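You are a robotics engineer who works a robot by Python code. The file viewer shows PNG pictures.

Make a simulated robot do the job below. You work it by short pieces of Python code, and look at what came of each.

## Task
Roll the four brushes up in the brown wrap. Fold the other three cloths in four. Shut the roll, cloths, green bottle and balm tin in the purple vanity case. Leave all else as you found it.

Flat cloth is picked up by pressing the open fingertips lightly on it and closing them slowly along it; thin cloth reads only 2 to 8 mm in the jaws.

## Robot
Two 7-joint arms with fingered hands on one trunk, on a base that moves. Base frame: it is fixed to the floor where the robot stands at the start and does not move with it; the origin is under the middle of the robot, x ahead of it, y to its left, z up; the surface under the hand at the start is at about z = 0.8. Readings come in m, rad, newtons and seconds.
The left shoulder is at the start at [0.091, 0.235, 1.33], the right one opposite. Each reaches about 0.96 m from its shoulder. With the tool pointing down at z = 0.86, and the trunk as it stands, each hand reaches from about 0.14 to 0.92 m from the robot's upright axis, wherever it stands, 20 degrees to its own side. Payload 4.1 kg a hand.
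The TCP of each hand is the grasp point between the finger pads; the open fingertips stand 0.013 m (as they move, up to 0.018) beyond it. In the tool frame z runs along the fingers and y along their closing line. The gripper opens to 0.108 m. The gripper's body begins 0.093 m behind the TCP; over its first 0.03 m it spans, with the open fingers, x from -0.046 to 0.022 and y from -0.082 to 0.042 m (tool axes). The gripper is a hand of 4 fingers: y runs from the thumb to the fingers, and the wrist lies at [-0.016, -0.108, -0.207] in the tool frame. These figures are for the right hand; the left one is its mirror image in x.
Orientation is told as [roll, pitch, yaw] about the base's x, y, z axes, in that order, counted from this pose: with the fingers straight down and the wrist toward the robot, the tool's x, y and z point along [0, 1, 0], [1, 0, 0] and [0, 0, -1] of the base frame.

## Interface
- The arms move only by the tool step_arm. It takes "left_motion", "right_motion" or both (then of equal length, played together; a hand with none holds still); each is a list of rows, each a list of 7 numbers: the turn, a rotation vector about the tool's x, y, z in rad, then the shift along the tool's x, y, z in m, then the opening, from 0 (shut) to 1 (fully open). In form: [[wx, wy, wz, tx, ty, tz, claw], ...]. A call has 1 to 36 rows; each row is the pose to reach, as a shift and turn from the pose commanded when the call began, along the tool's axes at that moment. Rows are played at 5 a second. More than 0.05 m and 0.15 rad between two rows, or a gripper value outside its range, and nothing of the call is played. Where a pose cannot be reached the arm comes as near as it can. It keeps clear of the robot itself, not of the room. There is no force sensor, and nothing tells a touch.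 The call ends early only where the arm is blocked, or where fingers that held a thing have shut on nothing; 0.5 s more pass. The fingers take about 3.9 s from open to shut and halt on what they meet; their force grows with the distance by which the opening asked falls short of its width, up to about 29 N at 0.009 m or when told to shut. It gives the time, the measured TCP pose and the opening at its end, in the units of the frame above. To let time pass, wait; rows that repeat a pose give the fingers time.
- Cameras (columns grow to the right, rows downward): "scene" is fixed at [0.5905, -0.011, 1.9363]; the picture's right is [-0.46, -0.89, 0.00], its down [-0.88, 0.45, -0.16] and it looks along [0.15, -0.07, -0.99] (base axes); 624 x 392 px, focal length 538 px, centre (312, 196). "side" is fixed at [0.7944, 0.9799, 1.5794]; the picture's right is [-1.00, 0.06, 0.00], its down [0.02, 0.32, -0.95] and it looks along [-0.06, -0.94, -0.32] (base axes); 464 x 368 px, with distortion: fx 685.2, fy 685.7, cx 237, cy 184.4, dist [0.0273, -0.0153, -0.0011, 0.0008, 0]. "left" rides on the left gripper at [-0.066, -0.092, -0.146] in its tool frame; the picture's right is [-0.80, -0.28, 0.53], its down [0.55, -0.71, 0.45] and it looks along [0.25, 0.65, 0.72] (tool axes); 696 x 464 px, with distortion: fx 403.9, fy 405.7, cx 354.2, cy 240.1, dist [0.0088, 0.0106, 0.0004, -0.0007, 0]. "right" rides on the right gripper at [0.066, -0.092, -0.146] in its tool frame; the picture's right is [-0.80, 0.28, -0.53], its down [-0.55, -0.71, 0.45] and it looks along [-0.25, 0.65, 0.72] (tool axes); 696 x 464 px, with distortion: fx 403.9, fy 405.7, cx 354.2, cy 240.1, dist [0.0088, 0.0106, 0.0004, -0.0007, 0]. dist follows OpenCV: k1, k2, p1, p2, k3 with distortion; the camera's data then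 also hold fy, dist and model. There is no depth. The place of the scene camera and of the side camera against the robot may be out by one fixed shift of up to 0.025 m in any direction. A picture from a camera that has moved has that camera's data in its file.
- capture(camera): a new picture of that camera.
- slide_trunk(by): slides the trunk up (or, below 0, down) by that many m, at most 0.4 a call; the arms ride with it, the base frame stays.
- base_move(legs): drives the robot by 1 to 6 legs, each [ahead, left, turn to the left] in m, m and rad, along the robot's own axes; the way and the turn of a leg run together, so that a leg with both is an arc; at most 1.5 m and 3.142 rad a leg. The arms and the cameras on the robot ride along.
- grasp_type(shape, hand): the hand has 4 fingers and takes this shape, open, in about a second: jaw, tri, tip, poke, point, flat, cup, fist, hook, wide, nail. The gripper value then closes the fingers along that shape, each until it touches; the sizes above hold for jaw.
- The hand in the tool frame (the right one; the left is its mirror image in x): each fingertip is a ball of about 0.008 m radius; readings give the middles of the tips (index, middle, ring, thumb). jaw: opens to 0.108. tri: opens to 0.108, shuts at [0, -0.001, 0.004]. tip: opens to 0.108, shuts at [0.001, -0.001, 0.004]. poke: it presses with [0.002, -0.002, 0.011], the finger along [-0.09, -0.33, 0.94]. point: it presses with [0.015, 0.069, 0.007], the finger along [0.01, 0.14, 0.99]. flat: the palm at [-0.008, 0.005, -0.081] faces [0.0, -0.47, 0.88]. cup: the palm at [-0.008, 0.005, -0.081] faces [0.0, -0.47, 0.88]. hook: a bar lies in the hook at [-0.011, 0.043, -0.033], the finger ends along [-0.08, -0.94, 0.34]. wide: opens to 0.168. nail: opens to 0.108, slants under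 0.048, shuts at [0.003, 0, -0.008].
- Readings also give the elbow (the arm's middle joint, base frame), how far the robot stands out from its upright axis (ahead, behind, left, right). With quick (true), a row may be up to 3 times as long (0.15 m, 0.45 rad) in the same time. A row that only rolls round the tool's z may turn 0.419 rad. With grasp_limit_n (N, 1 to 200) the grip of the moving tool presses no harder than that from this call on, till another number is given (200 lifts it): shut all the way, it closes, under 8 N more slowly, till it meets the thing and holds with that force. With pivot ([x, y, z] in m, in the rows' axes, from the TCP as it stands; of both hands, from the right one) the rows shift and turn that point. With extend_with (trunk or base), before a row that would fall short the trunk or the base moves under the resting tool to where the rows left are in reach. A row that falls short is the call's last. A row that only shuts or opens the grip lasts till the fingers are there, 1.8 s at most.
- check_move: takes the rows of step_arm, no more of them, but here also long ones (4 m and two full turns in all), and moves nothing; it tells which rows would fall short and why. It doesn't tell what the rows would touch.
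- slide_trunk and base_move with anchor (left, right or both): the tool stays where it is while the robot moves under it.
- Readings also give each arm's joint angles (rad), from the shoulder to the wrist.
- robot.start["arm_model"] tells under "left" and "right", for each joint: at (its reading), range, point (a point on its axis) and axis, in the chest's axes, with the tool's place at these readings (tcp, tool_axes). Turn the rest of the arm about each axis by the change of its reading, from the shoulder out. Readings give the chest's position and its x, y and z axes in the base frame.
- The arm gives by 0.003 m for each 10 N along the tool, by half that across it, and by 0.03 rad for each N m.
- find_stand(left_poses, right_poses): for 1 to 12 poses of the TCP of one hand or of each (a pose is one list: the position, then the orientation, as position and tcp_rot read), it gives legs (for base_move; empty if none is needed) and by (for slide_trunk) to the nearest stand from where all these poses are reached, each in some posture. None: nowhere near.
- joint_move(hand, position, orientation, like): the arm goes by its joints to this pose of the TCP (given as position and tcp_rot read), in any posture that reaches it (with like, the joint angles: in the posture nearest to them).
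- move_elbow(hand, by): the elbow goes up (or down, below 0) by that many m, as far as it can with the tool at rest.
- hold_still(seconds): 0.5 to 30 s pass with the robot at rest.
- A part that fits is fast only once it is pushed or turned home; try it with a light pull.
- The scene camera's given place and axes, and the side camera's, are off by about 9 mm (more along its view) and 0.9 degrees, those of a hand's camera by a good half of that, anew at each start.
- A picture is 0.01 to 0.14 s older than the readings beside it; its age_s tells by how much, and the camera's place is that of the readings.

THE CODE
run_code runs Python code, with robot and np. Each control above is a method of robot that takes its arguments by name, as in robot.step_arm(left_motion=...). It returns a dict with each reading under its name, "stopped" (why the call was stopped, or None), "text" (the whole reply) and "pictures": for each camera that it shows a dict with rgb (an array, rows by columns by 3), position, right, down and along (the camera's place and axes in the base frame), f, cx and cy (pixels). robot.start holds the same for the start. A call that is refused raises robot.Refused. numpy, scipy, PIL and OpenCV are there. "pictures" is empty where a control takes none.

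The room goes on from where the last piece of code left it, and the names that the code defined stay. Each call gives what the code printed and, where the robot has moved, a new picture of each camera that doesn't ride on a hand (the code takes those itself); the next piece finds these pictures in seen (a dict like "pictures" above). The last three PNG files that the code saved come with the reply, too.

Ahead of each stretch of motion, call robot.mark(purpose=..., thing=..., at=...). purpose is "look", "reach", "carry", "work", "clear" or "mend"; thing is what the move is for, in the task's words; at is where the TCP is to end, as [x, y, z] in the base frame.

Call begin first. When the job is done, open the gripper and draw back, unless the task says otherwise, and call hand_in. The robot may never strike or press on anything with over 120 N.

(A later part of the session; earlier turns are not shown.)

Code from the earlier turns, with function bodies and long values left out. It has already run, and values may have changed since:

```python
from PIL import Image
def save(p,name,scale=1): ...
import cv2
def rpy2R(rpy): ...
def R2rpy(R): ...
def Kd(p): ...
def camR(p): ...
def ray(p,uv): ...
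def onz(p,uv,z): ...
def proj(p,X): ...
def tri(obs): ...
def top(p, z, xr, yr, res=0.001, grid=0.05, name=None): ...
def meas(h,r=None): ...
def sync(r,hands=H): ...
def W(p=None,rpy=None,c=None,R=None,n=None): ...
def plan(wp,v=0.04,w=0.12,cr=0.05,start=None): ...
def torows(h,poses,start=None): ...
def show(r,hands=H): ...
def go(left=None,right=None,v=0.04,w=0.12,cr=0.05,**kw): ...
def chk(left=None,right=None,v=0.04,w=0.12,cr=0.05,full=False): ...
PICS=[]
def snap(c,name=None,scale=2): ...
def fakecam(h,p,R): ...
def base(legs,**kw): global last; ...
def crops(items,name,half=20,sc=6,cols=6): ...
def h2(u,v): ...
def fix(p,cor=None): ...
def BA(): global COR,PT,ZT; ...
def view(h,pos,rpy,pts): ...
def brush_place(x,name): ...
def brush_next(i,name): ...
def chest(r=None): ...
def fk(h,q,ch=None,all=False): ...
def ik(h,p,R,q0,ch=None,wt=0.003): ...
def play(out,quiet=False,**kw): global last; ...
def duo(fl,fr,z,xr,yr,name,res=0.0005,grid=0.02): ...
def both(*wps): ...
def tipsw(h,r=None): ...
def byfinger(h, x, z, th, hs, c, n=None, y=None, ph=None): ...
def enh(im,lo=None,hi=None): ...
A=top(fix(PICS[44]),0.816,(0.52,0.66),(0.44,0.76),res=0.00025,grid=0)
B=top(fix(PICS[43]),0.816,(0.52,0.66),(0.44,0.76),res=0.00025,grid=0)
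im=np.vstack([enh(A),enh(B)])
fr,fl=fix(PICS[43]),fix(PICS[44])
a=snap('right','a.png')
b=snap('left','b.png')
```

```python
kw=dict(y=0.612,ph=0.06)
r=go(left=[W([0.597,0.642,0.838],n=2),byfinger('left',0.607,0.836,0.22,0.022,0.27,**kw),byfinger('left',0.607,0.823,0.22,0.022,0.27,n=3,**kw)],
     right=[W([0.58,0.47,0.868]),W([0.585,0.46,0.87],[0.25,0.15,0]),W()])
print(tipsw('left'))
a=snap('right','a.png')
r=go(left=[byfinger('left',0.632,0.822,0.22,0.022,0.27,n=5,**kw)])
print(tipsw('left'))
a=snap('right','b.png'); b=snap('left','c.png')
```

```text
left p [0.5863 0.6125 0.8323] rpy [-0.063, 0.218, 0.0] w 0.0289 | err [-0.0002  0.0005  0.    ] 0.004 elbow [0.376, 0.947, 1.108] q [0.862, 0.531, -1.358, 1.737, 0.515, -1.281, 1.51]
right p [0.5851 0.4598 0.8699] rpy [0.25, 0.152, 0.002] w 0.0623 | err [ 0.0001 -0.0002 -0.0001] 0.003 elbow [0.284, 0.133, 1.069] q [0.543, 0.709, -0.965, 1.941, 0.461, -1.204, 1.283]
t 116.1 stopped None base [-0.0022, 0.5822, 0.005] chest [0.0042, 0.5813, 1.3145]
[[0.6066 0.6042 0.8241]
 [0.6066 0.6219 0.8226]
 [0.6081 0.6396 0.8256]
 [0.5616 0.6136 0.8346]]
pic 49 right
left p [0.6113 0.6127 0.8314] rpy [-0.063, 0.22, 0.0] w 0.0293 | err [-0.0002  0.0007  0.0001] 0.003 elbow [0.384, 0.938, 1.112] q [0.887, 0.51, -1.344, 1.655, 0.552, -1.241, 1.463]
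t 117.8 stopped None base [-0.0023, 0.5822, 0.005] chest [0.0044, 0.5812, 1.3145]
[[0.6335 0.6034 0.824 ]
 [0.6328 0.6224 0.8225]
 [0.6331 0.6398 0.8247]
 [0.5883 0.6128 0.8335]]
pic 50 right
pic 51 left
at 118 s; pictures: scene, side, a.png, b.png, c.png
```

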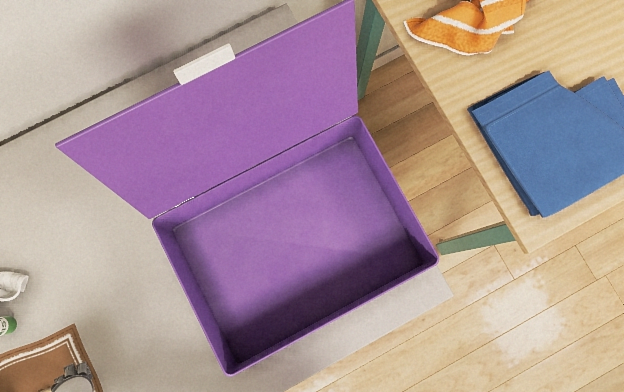

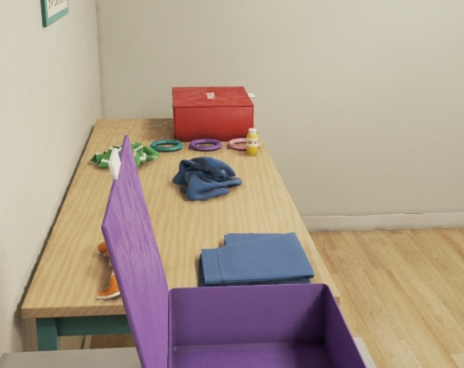

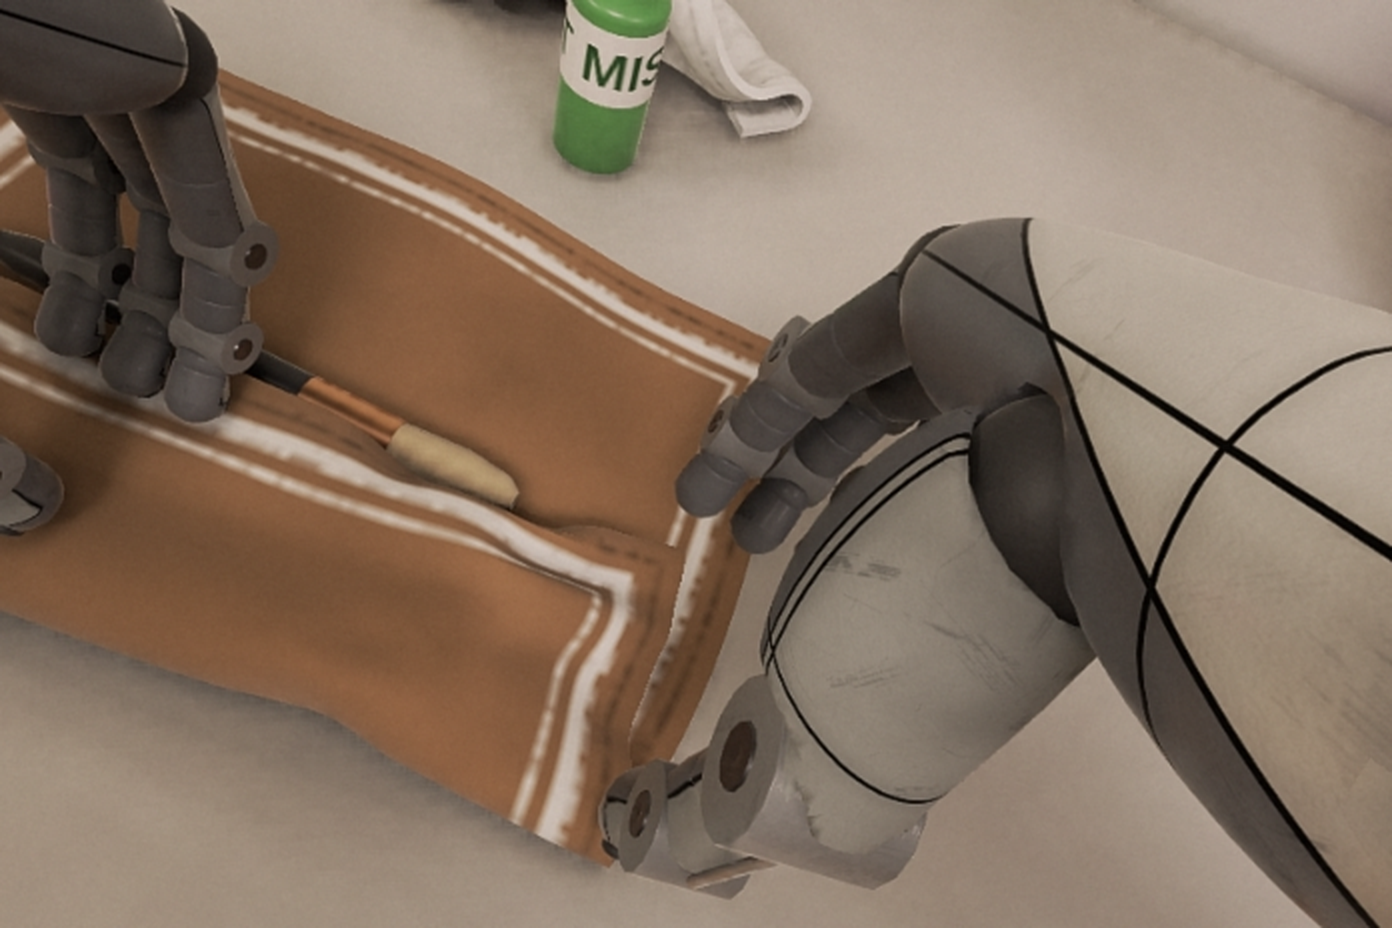

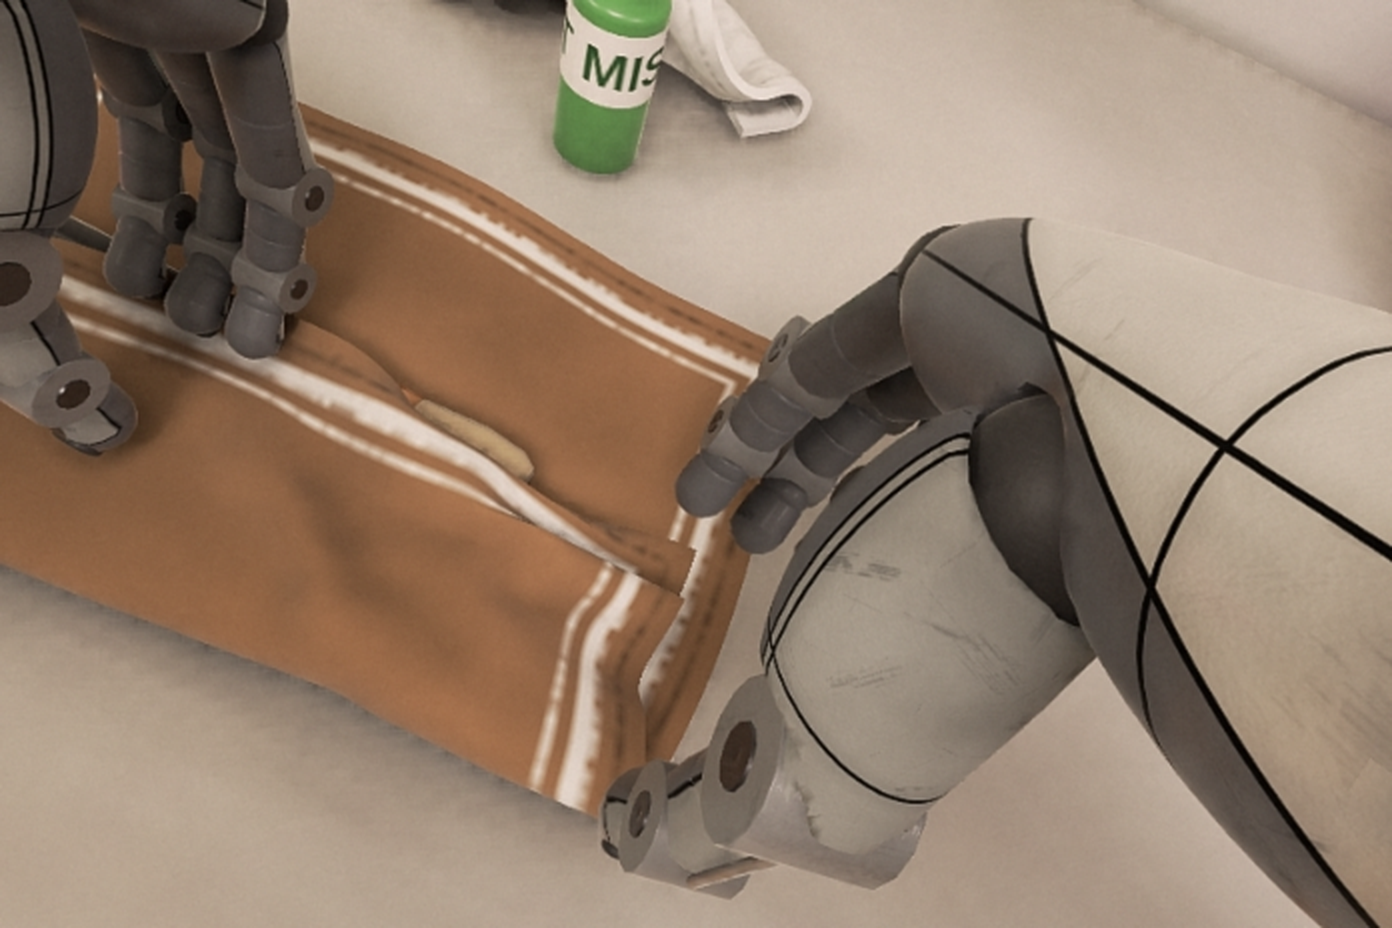

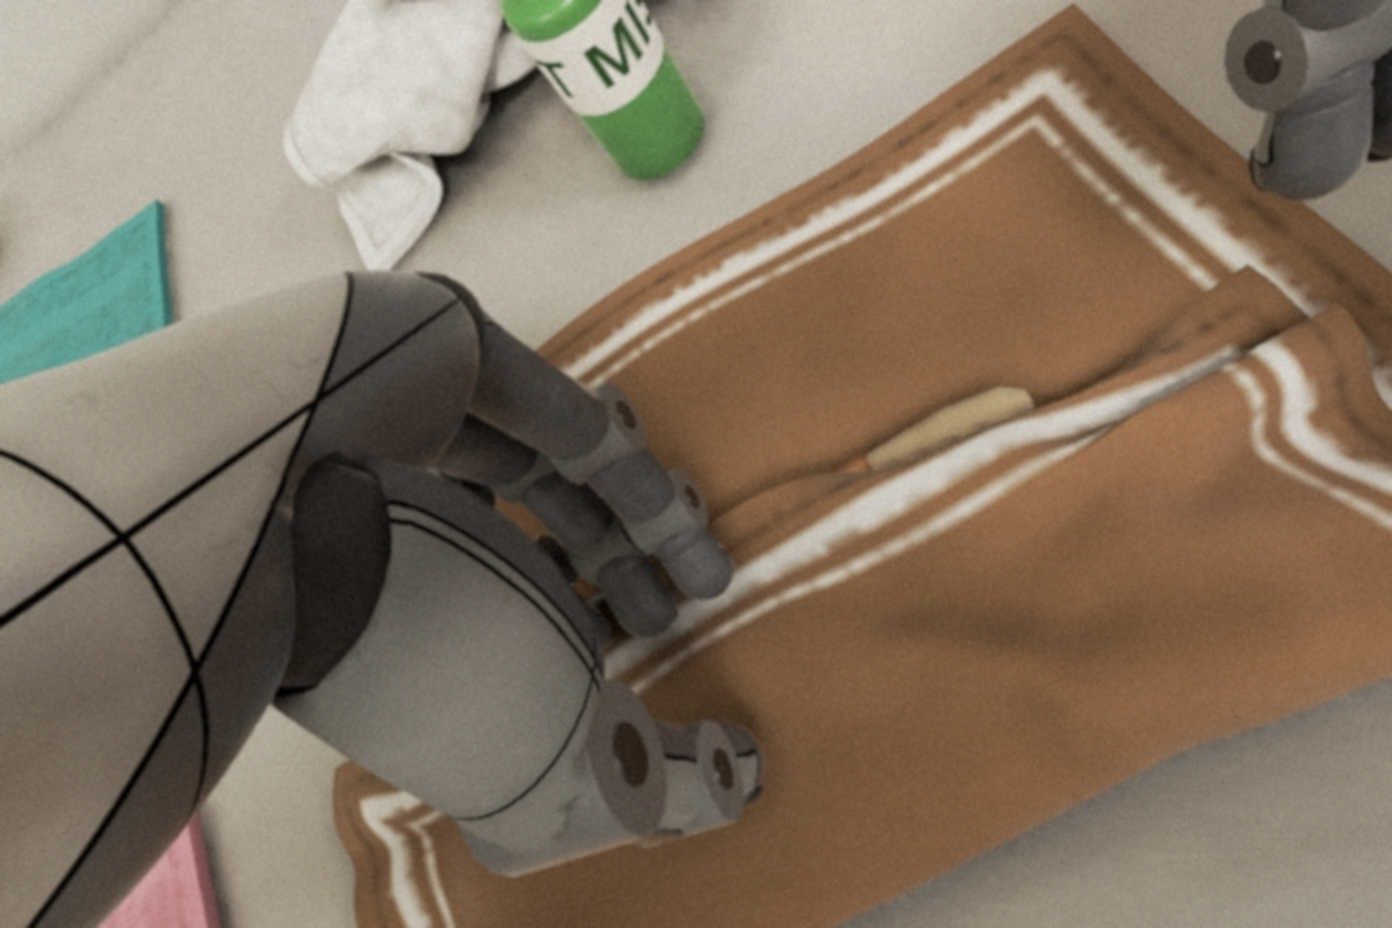

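```python
r=go(left=[byfinger('left',0.654,0.8205,0.22,0.022,0.27,n=5,**kw)])
print(tipsw('left'))
a=snap('right','a.png'); b=snap('left','b.png')
duo(fix(b),fix(a),0.814,(0.50,0.76),(0.42,0.78),'c.png')
```

```text
left p [0.6337 0.613  0.8308] rpy [-0.063, 0.218, 0.0] w 0.0289 | err [0.0002 0.001  0.001 ] 0.004 elbow [0.393, 0.928, 1.12] q [0.92, 0.492, -1.349, 1.576, 0.59, -1.196, 1.433]
t 119.5 stopped None base [-0.0023, 0.5822, 0.005] chest [0.0039, 0.5812, 1.3149]
[[0.6537 0.6047 0.823 ]
 [0.6547 0.6227 0.8219]
 [0.6555 0.6401 0.8241]
 [0.6107 0.6131 0.8328]]
pic 52 right
pic 53 left
at 120 s; pictures: scene, side, a.png, b.png, c.png
```

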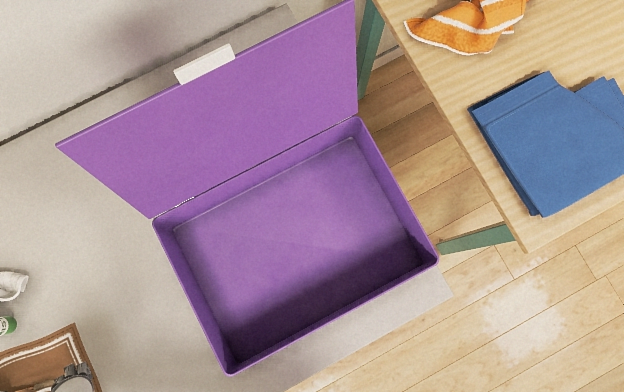

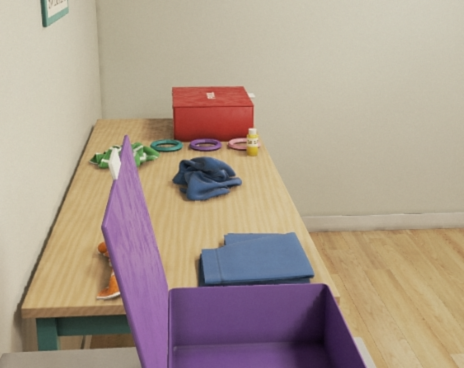

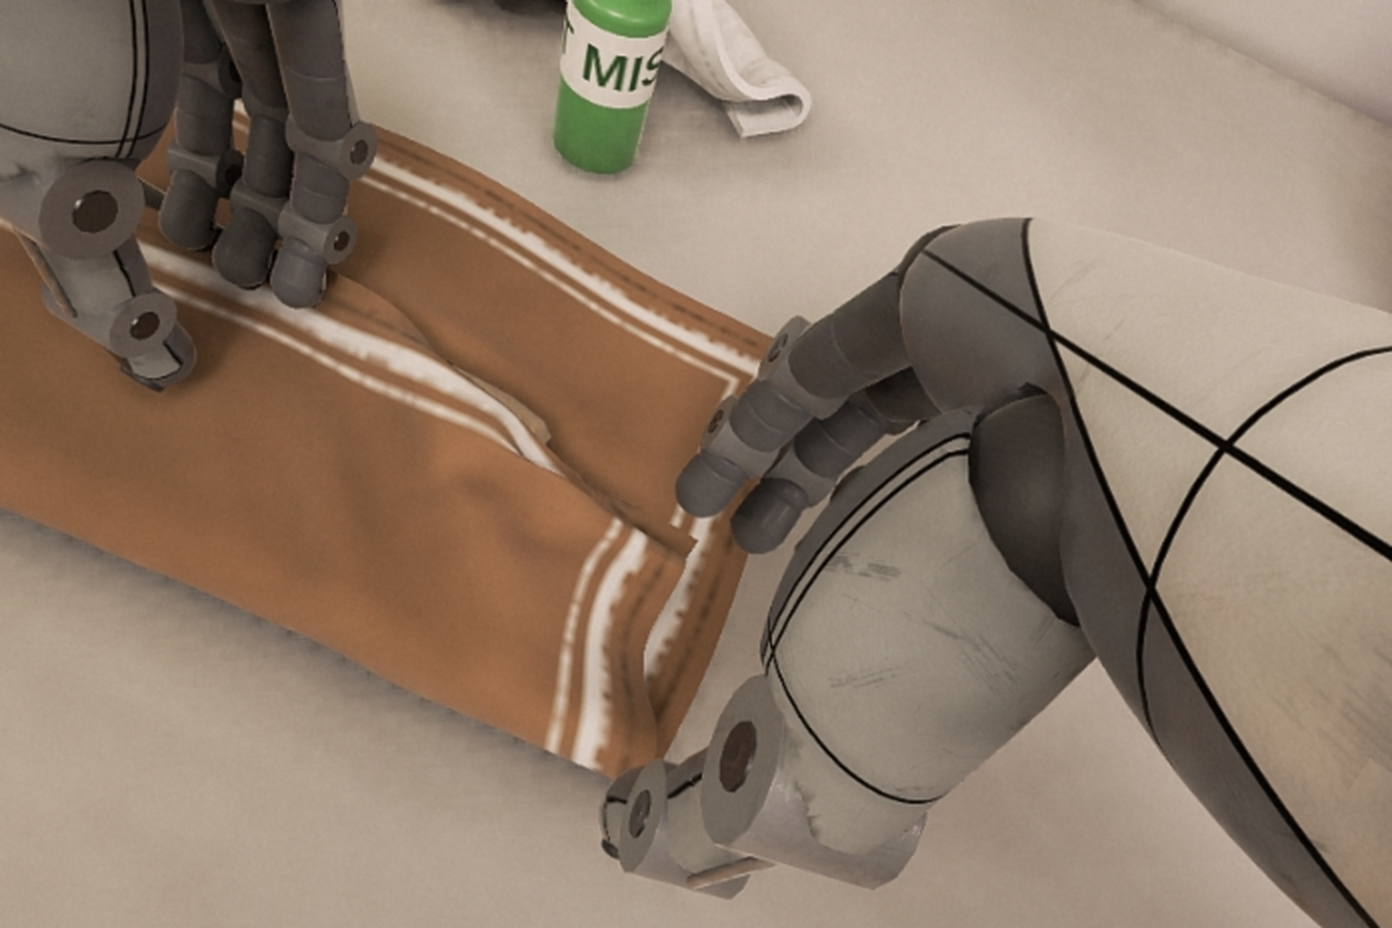

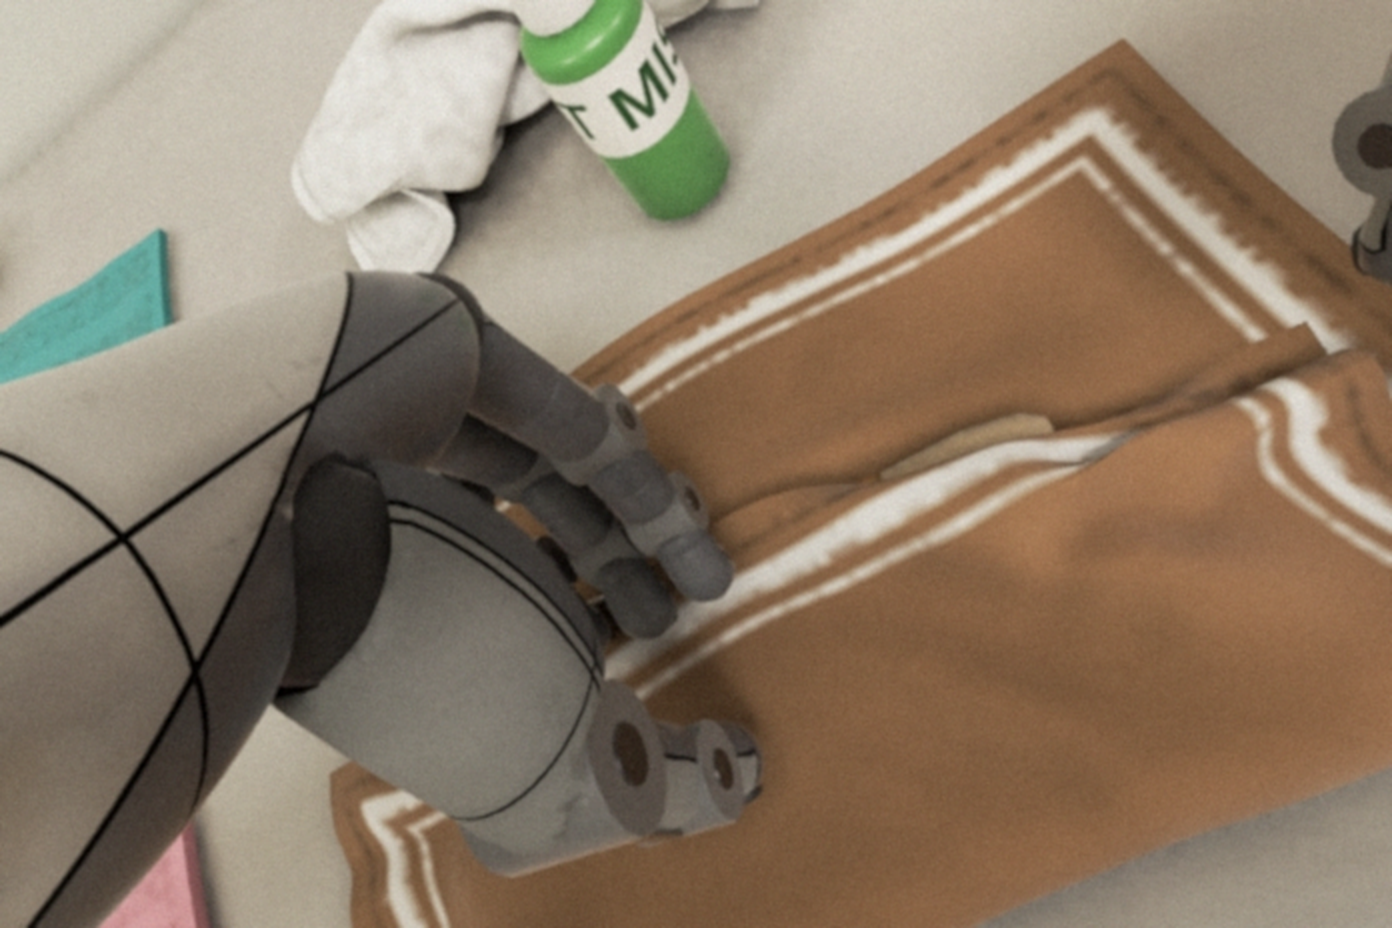

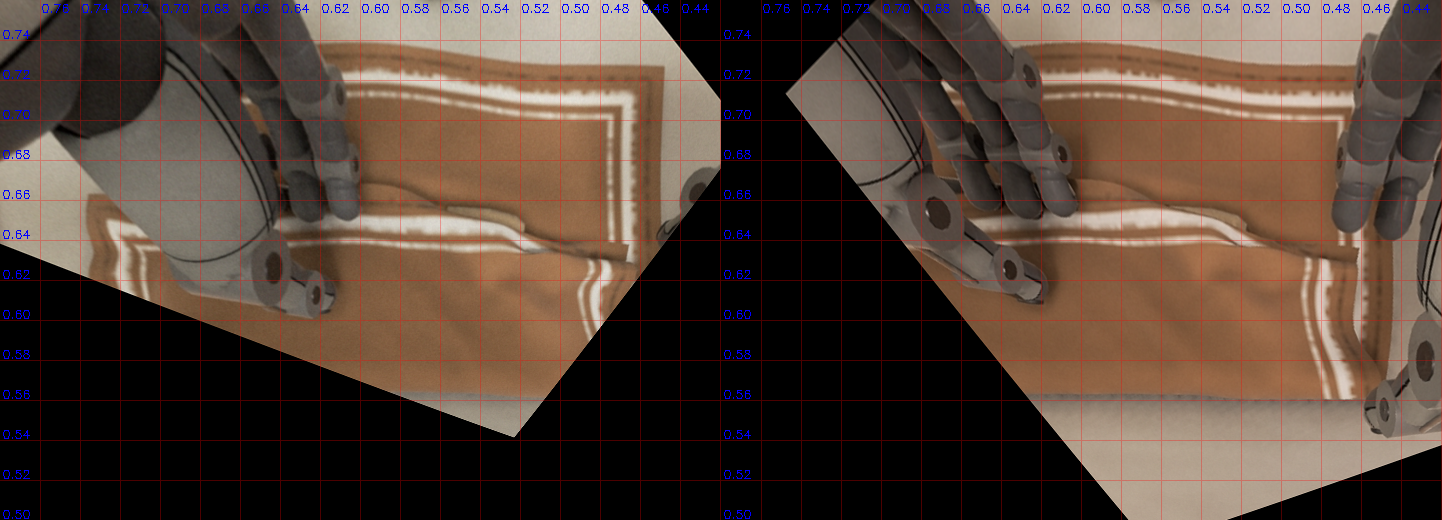

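```python
robot.mark(purpose='reach',thing='far edge of the brown wrap',at=[0.705,0.49,0.812])
L=[W([0.637,0.615,0.848],n=2),W([0.675,0.665,0.86],[-0.08,0.05,0],c=0.33),W([0.705,0.70,0.845],[-0.08,-0.09,0],c=0.33)]
Rr=[W([0.60,0.463,0.868],c=0.54),W([0.665,0.48,0.86],[0.13,0,0],c=0.38),W([0.702,0.49,0.845],[0.08,-0.09,0],c=0.33)]
r=go(left=L,right=Rr)
a=snap('right','a.png'); b=snap('left','b.png')
duo(fix(b),fix(a),0.8015,(0.56,0.82),(0.42,0.78),'c.png')
```

```text
left p [0.7051 0.701  0.8442] rpy [-0.078, -0.089, 0.002] w 0.0346 | err [ 0.0001  0.001  -0.0008] 0.003 elbow [0.362, 0.987, 1.116] q [0.827, 0.637, -1.309, 1.543, 0.241, -0.963, 1.484]
right p [0.7022 0.4903 0.8451] rpy [0.08, -0.087, 0.005] w 0.0372 | err [0.0002 0.0003 0.0001] 0.006 elbow [0.337, 0.214, 1.062] q [0.684, 0.503, -1.058, 1.524, 0.176, -1.059, 1.262]
t 122.2 stopped None base [-0.0023, 0.5822, 0.005] chest [0.0048, 0.5822, 1.3148]
pic 54 right
pic 55 left
at 122 s; pictures: scene, side, a.png, b.png, c.png
```

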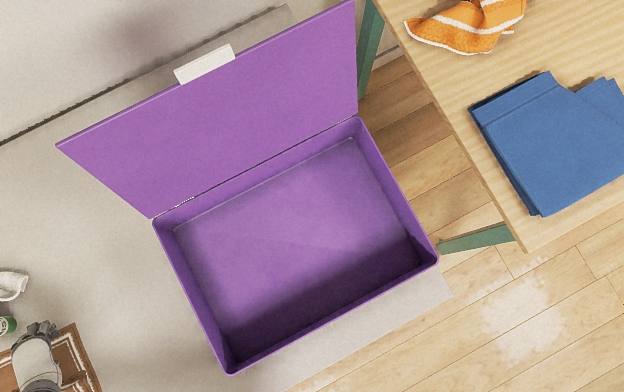

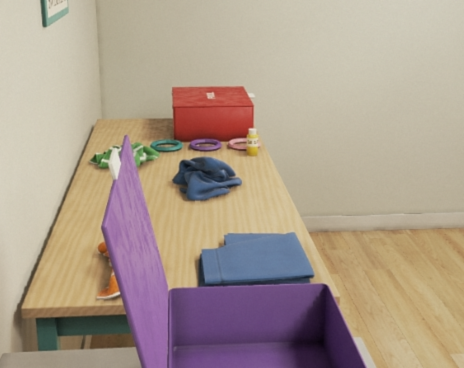

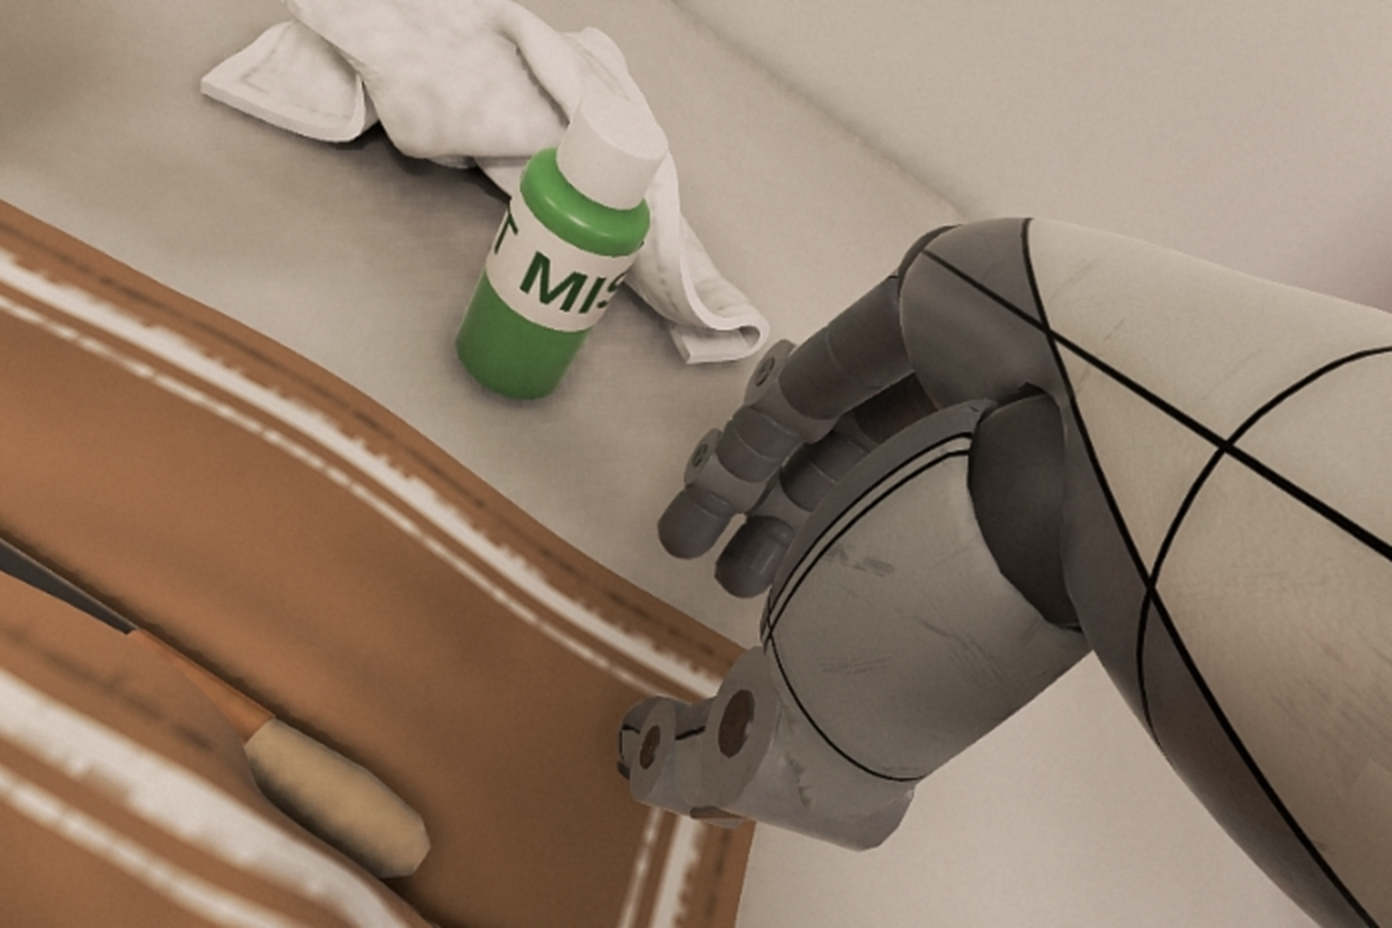

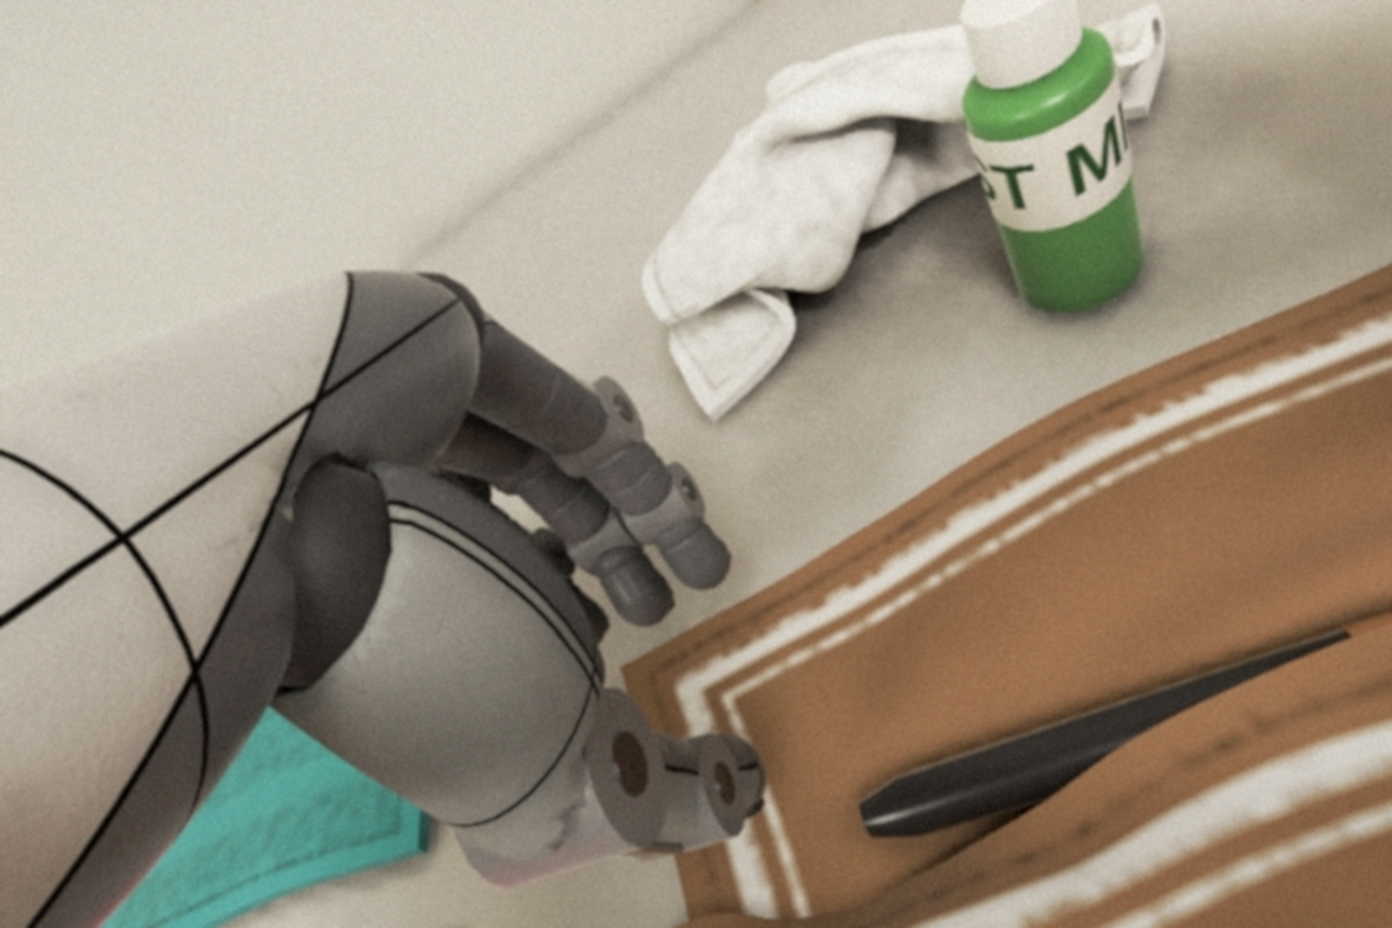

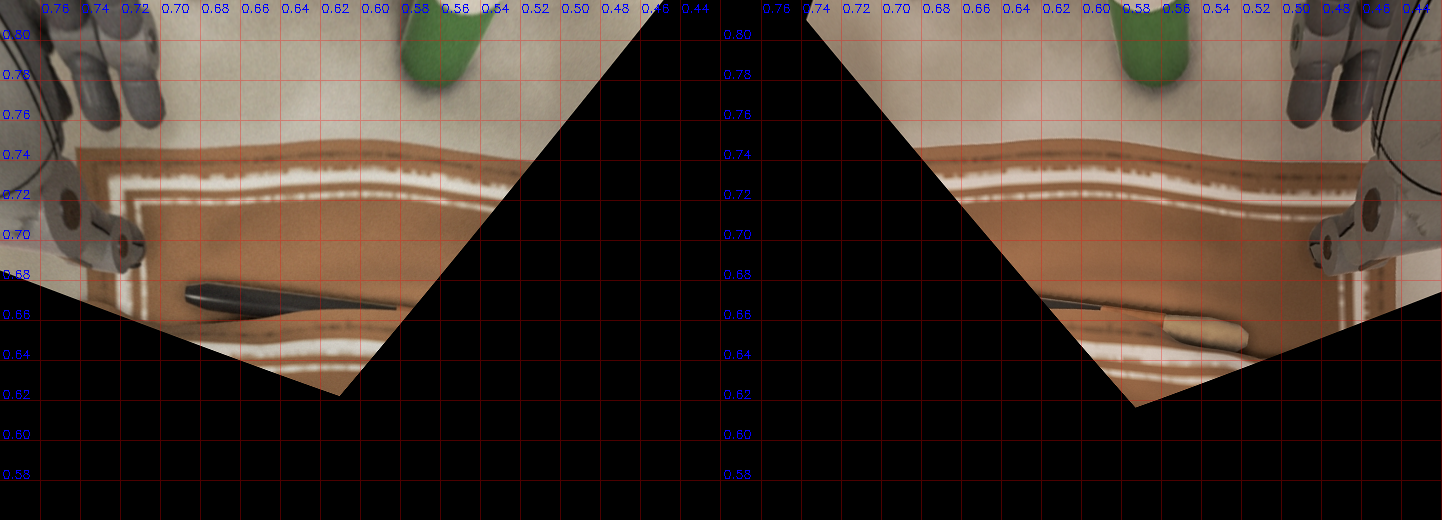

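```python
r=go(left=[W([0.712,0.705,0.825],[-0.08,-0.05,0],c=0.35),W([0.712,0.705,0.8105],n=3)],right=[W([0.705,0.49,0.825],[0.08,-0.045,0],c=0.35),W([0.705,0.49,0.8105])])
print(tipsw('left'),tipsw('right'))
robot.mark(purpose='work',thing='pinch the far edge of the brown wrap',at=[0.70,0.49,0.811])
r=go(left=[W([0.705,0.705,0.8105],[-0.08,-0.09,0],c=0.0)],right=[W([0.698,0.49,0.8105],[0.08,-0.08,0],c=0.0)],cr=0.035,grasp_limit_n=20)
print(r['left_fingertips'],r['right_fingertips'])
a=snap('right','a.png'); b=snap('left','b.png')
```

```text
left p [0.7119 0.7059 0.8148] rpy [-0.086, -0.047, 0.002] w 0.0372 | err [-0.0001  0.0009  0.0043] 0.007 elbow [0.363, 0.973, 1.108] q [0.822, 0.597, -1.314, 1.426, 0.291, -0.887, 1.44]
right p [0.7052 0.4905 0.8139] rpy [0.08, -0.042, -0.002] w 0.0372 | err [0.0002 0.0005 0.0034] 0.004 elbow [0.339, 0.229, 1.057] q [0.686, 0.459, -1.065, 1.41, 0.209, -1.005, 1.237]
t 123.7 stopped None base [-0.0023, 0.5822, 0.005] chest [0.0023, 0.582, 1.3151]
[[0.7382 0.6973 0.8129]
 [0.7389 0.7147 0.8114]
 [0.7388 0.7342 0.8135]
 [0.6848 0.7076 0.8104]] [[0.732  0.4987 0.8117]
 [0.7321 0.4813 0.81  ]
 [0.7329 0.4626 0.8118]
 [0.6788 0.4886 0.8094]]
left p [0.7065 0.706  0.8141] rpy [-0.084, -0.089, -0.003] w 0.0 | err [0.0015 0.001  0.0036] 0.005 elbow [0.354, 0.979, 1.1] q [0.787, 0.604, -1.304, 1.454, 0.204, -0.887, 1.475]
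right p [0.6985 0.4898 0.8126] rpy [0.077, -0.077, -0.002] w 0.0 | err [ 0.0005 -0.0002  0.0021] 0.005 elbow [0.331, 0.223, 1.052] q [0.663, 0.473, -1.08, 1.442, 0.145, -1.0, 1.281]
t 126.5 stopped None base [-0.0022, 0.5822, 0.005] chest [0.0034, 0.582, 1.3149]
[[-0.0107, 0.0062, 0.0046], [0.0096, 0.0034, 0.0041], [0.0268, 0.0012, 0.0005], [-0.0011, -0.0055, 0.0032]] [[0.0093, 0.01, 0.0055], [-0.0099, 0.006, 0.0041], [-0.0285, 0.003, 0.0015], [0.0021, -0.0035, 0.0036]]
pic 56 right
pic 57 left
at 127 s; pictures: scene, side, a.png, b.png
```

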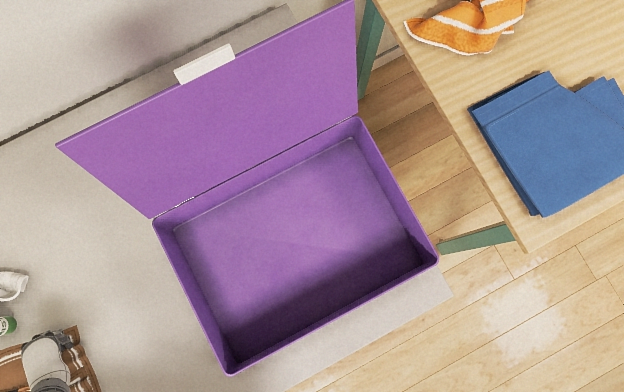

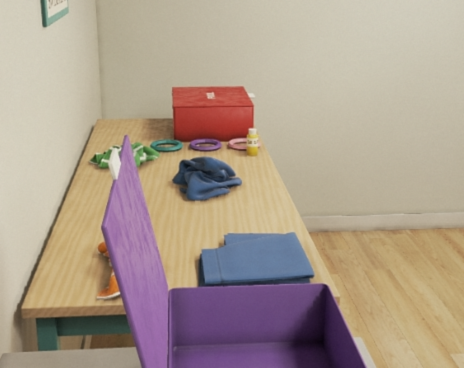

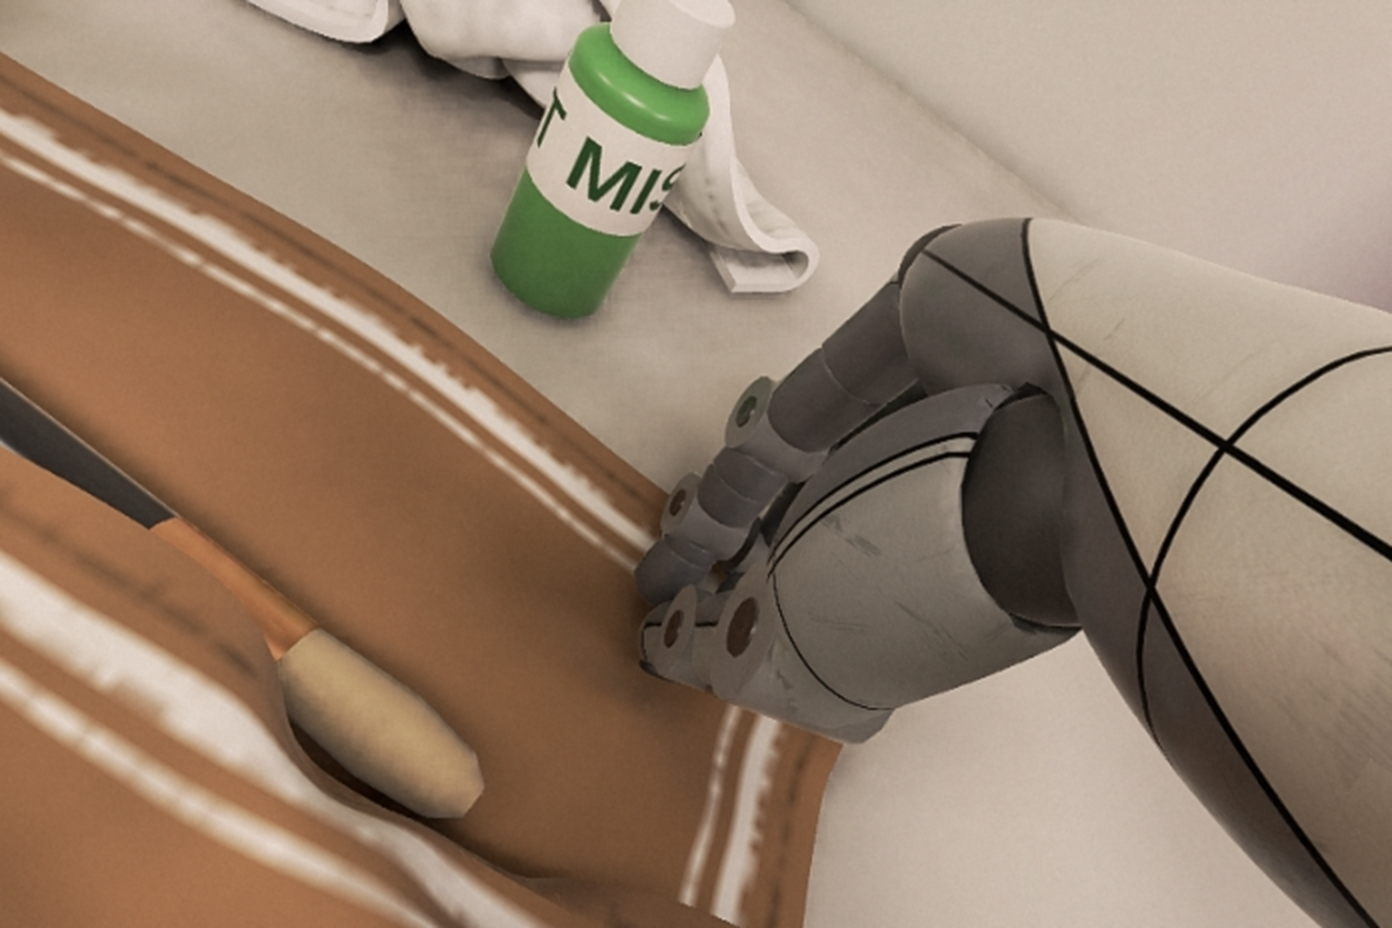

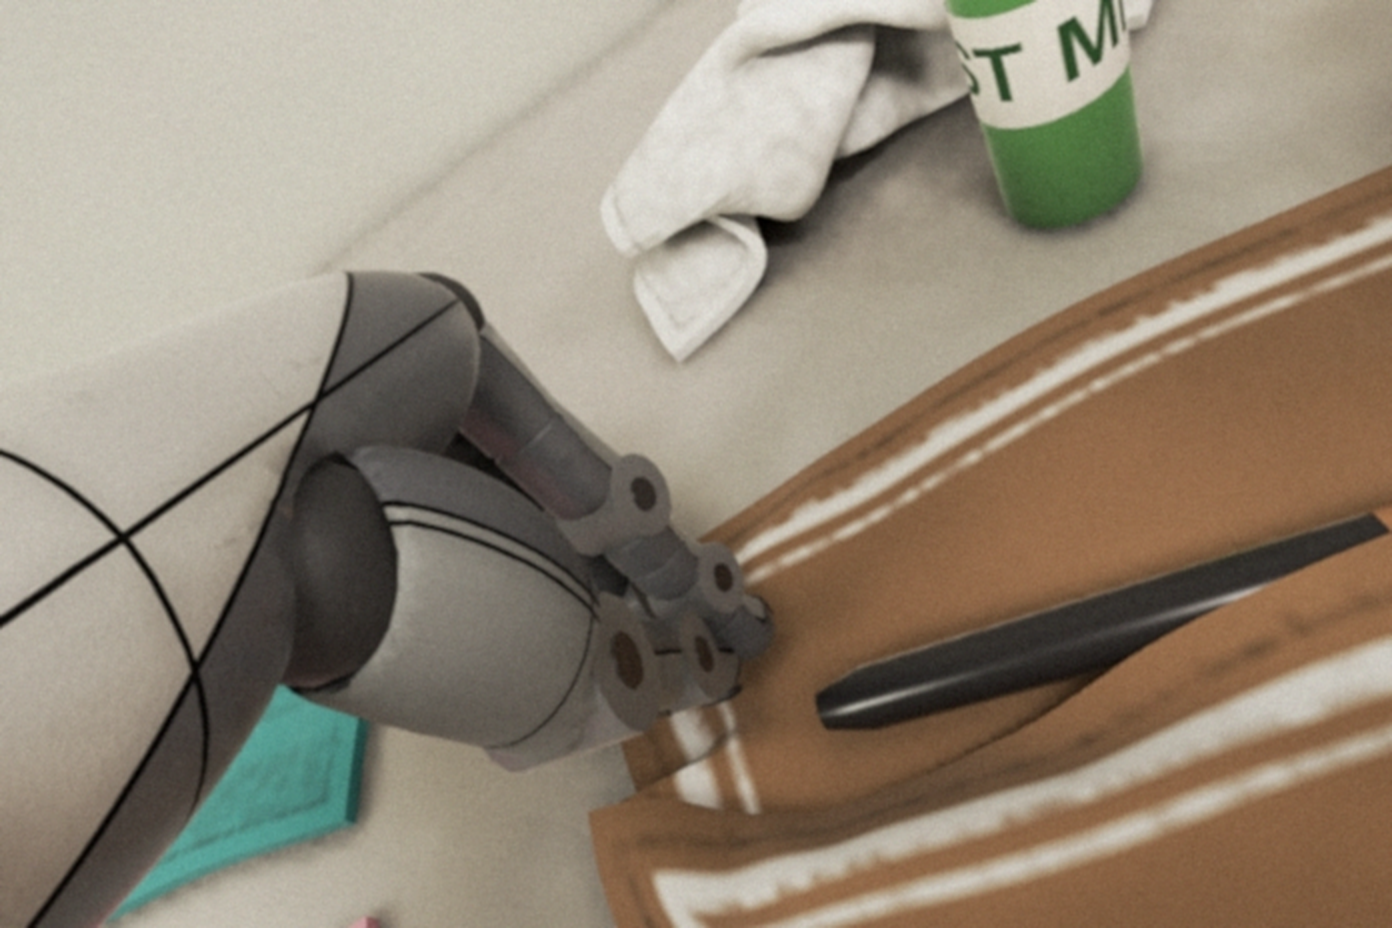

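```python
duo(fix(PICS[57]),fix(PICS[56]),0.8015,(0.60,0.80),(0.42,0.78),'c.png')
```

```text
at 127 s; pictures: c.png
```

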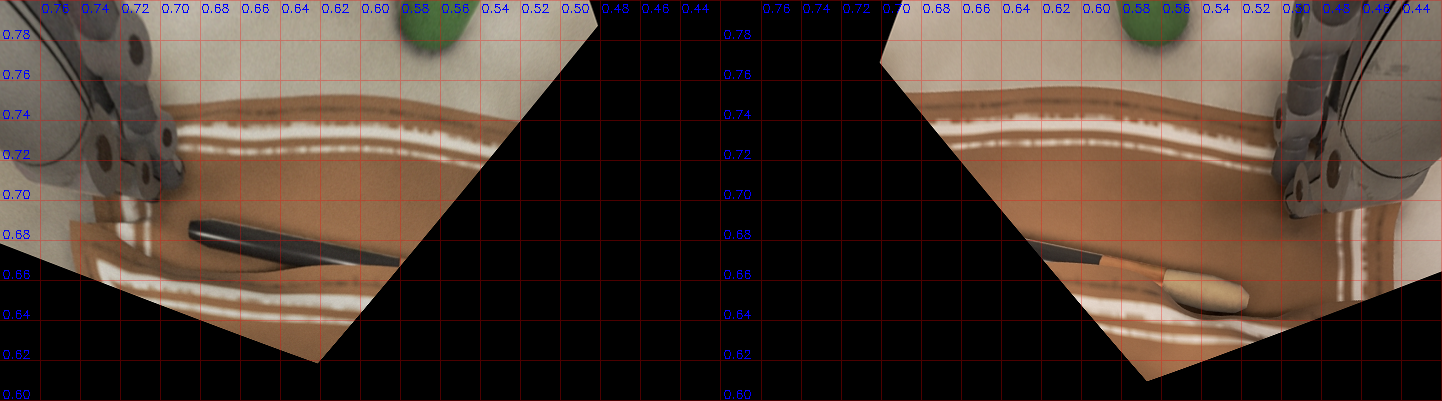

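```python
robot.mark(purpose='mend',thing='pinch on the far edge of the brown wrap',at=[0.706,0.49,0.811])
r=go(left=[W([0.705,0.705,0.828],n=3)],right=[W([0.698,0.49,0.828])])
a=snap('right','a.png',1); b=snap('left','b.png')
```

```text
left p [0.7055 0.7061 0.8271] rpy [-0.084, -0.089, -0.003] w 0.0 | err [ 0.0005  0.0011 -0.0009] 0.005 elbow [0.357, 0.986, 1.109] q [0.806, 0.628, -1.314, 1.499, 0.222, -0.915, 1.485]
right p [0.698 0.49  0.828] rpy [0.077, -0.079, 0.0] w 0.0 | err [0. 0. 0.] 0.003 elbow [0.333, 0.217, 1.056] q [0.668, 0.489, -1.068, 1.492, 0.159, -1.038, 1.272]
t 128.2 stopped None base [-0.0023, 0.5822, 0.005] chest [0.0049, 0.5822, 1.315]
pic 58 right
pic 59 left
at 128 s; pictures: scene, side, a.png, b.png
```

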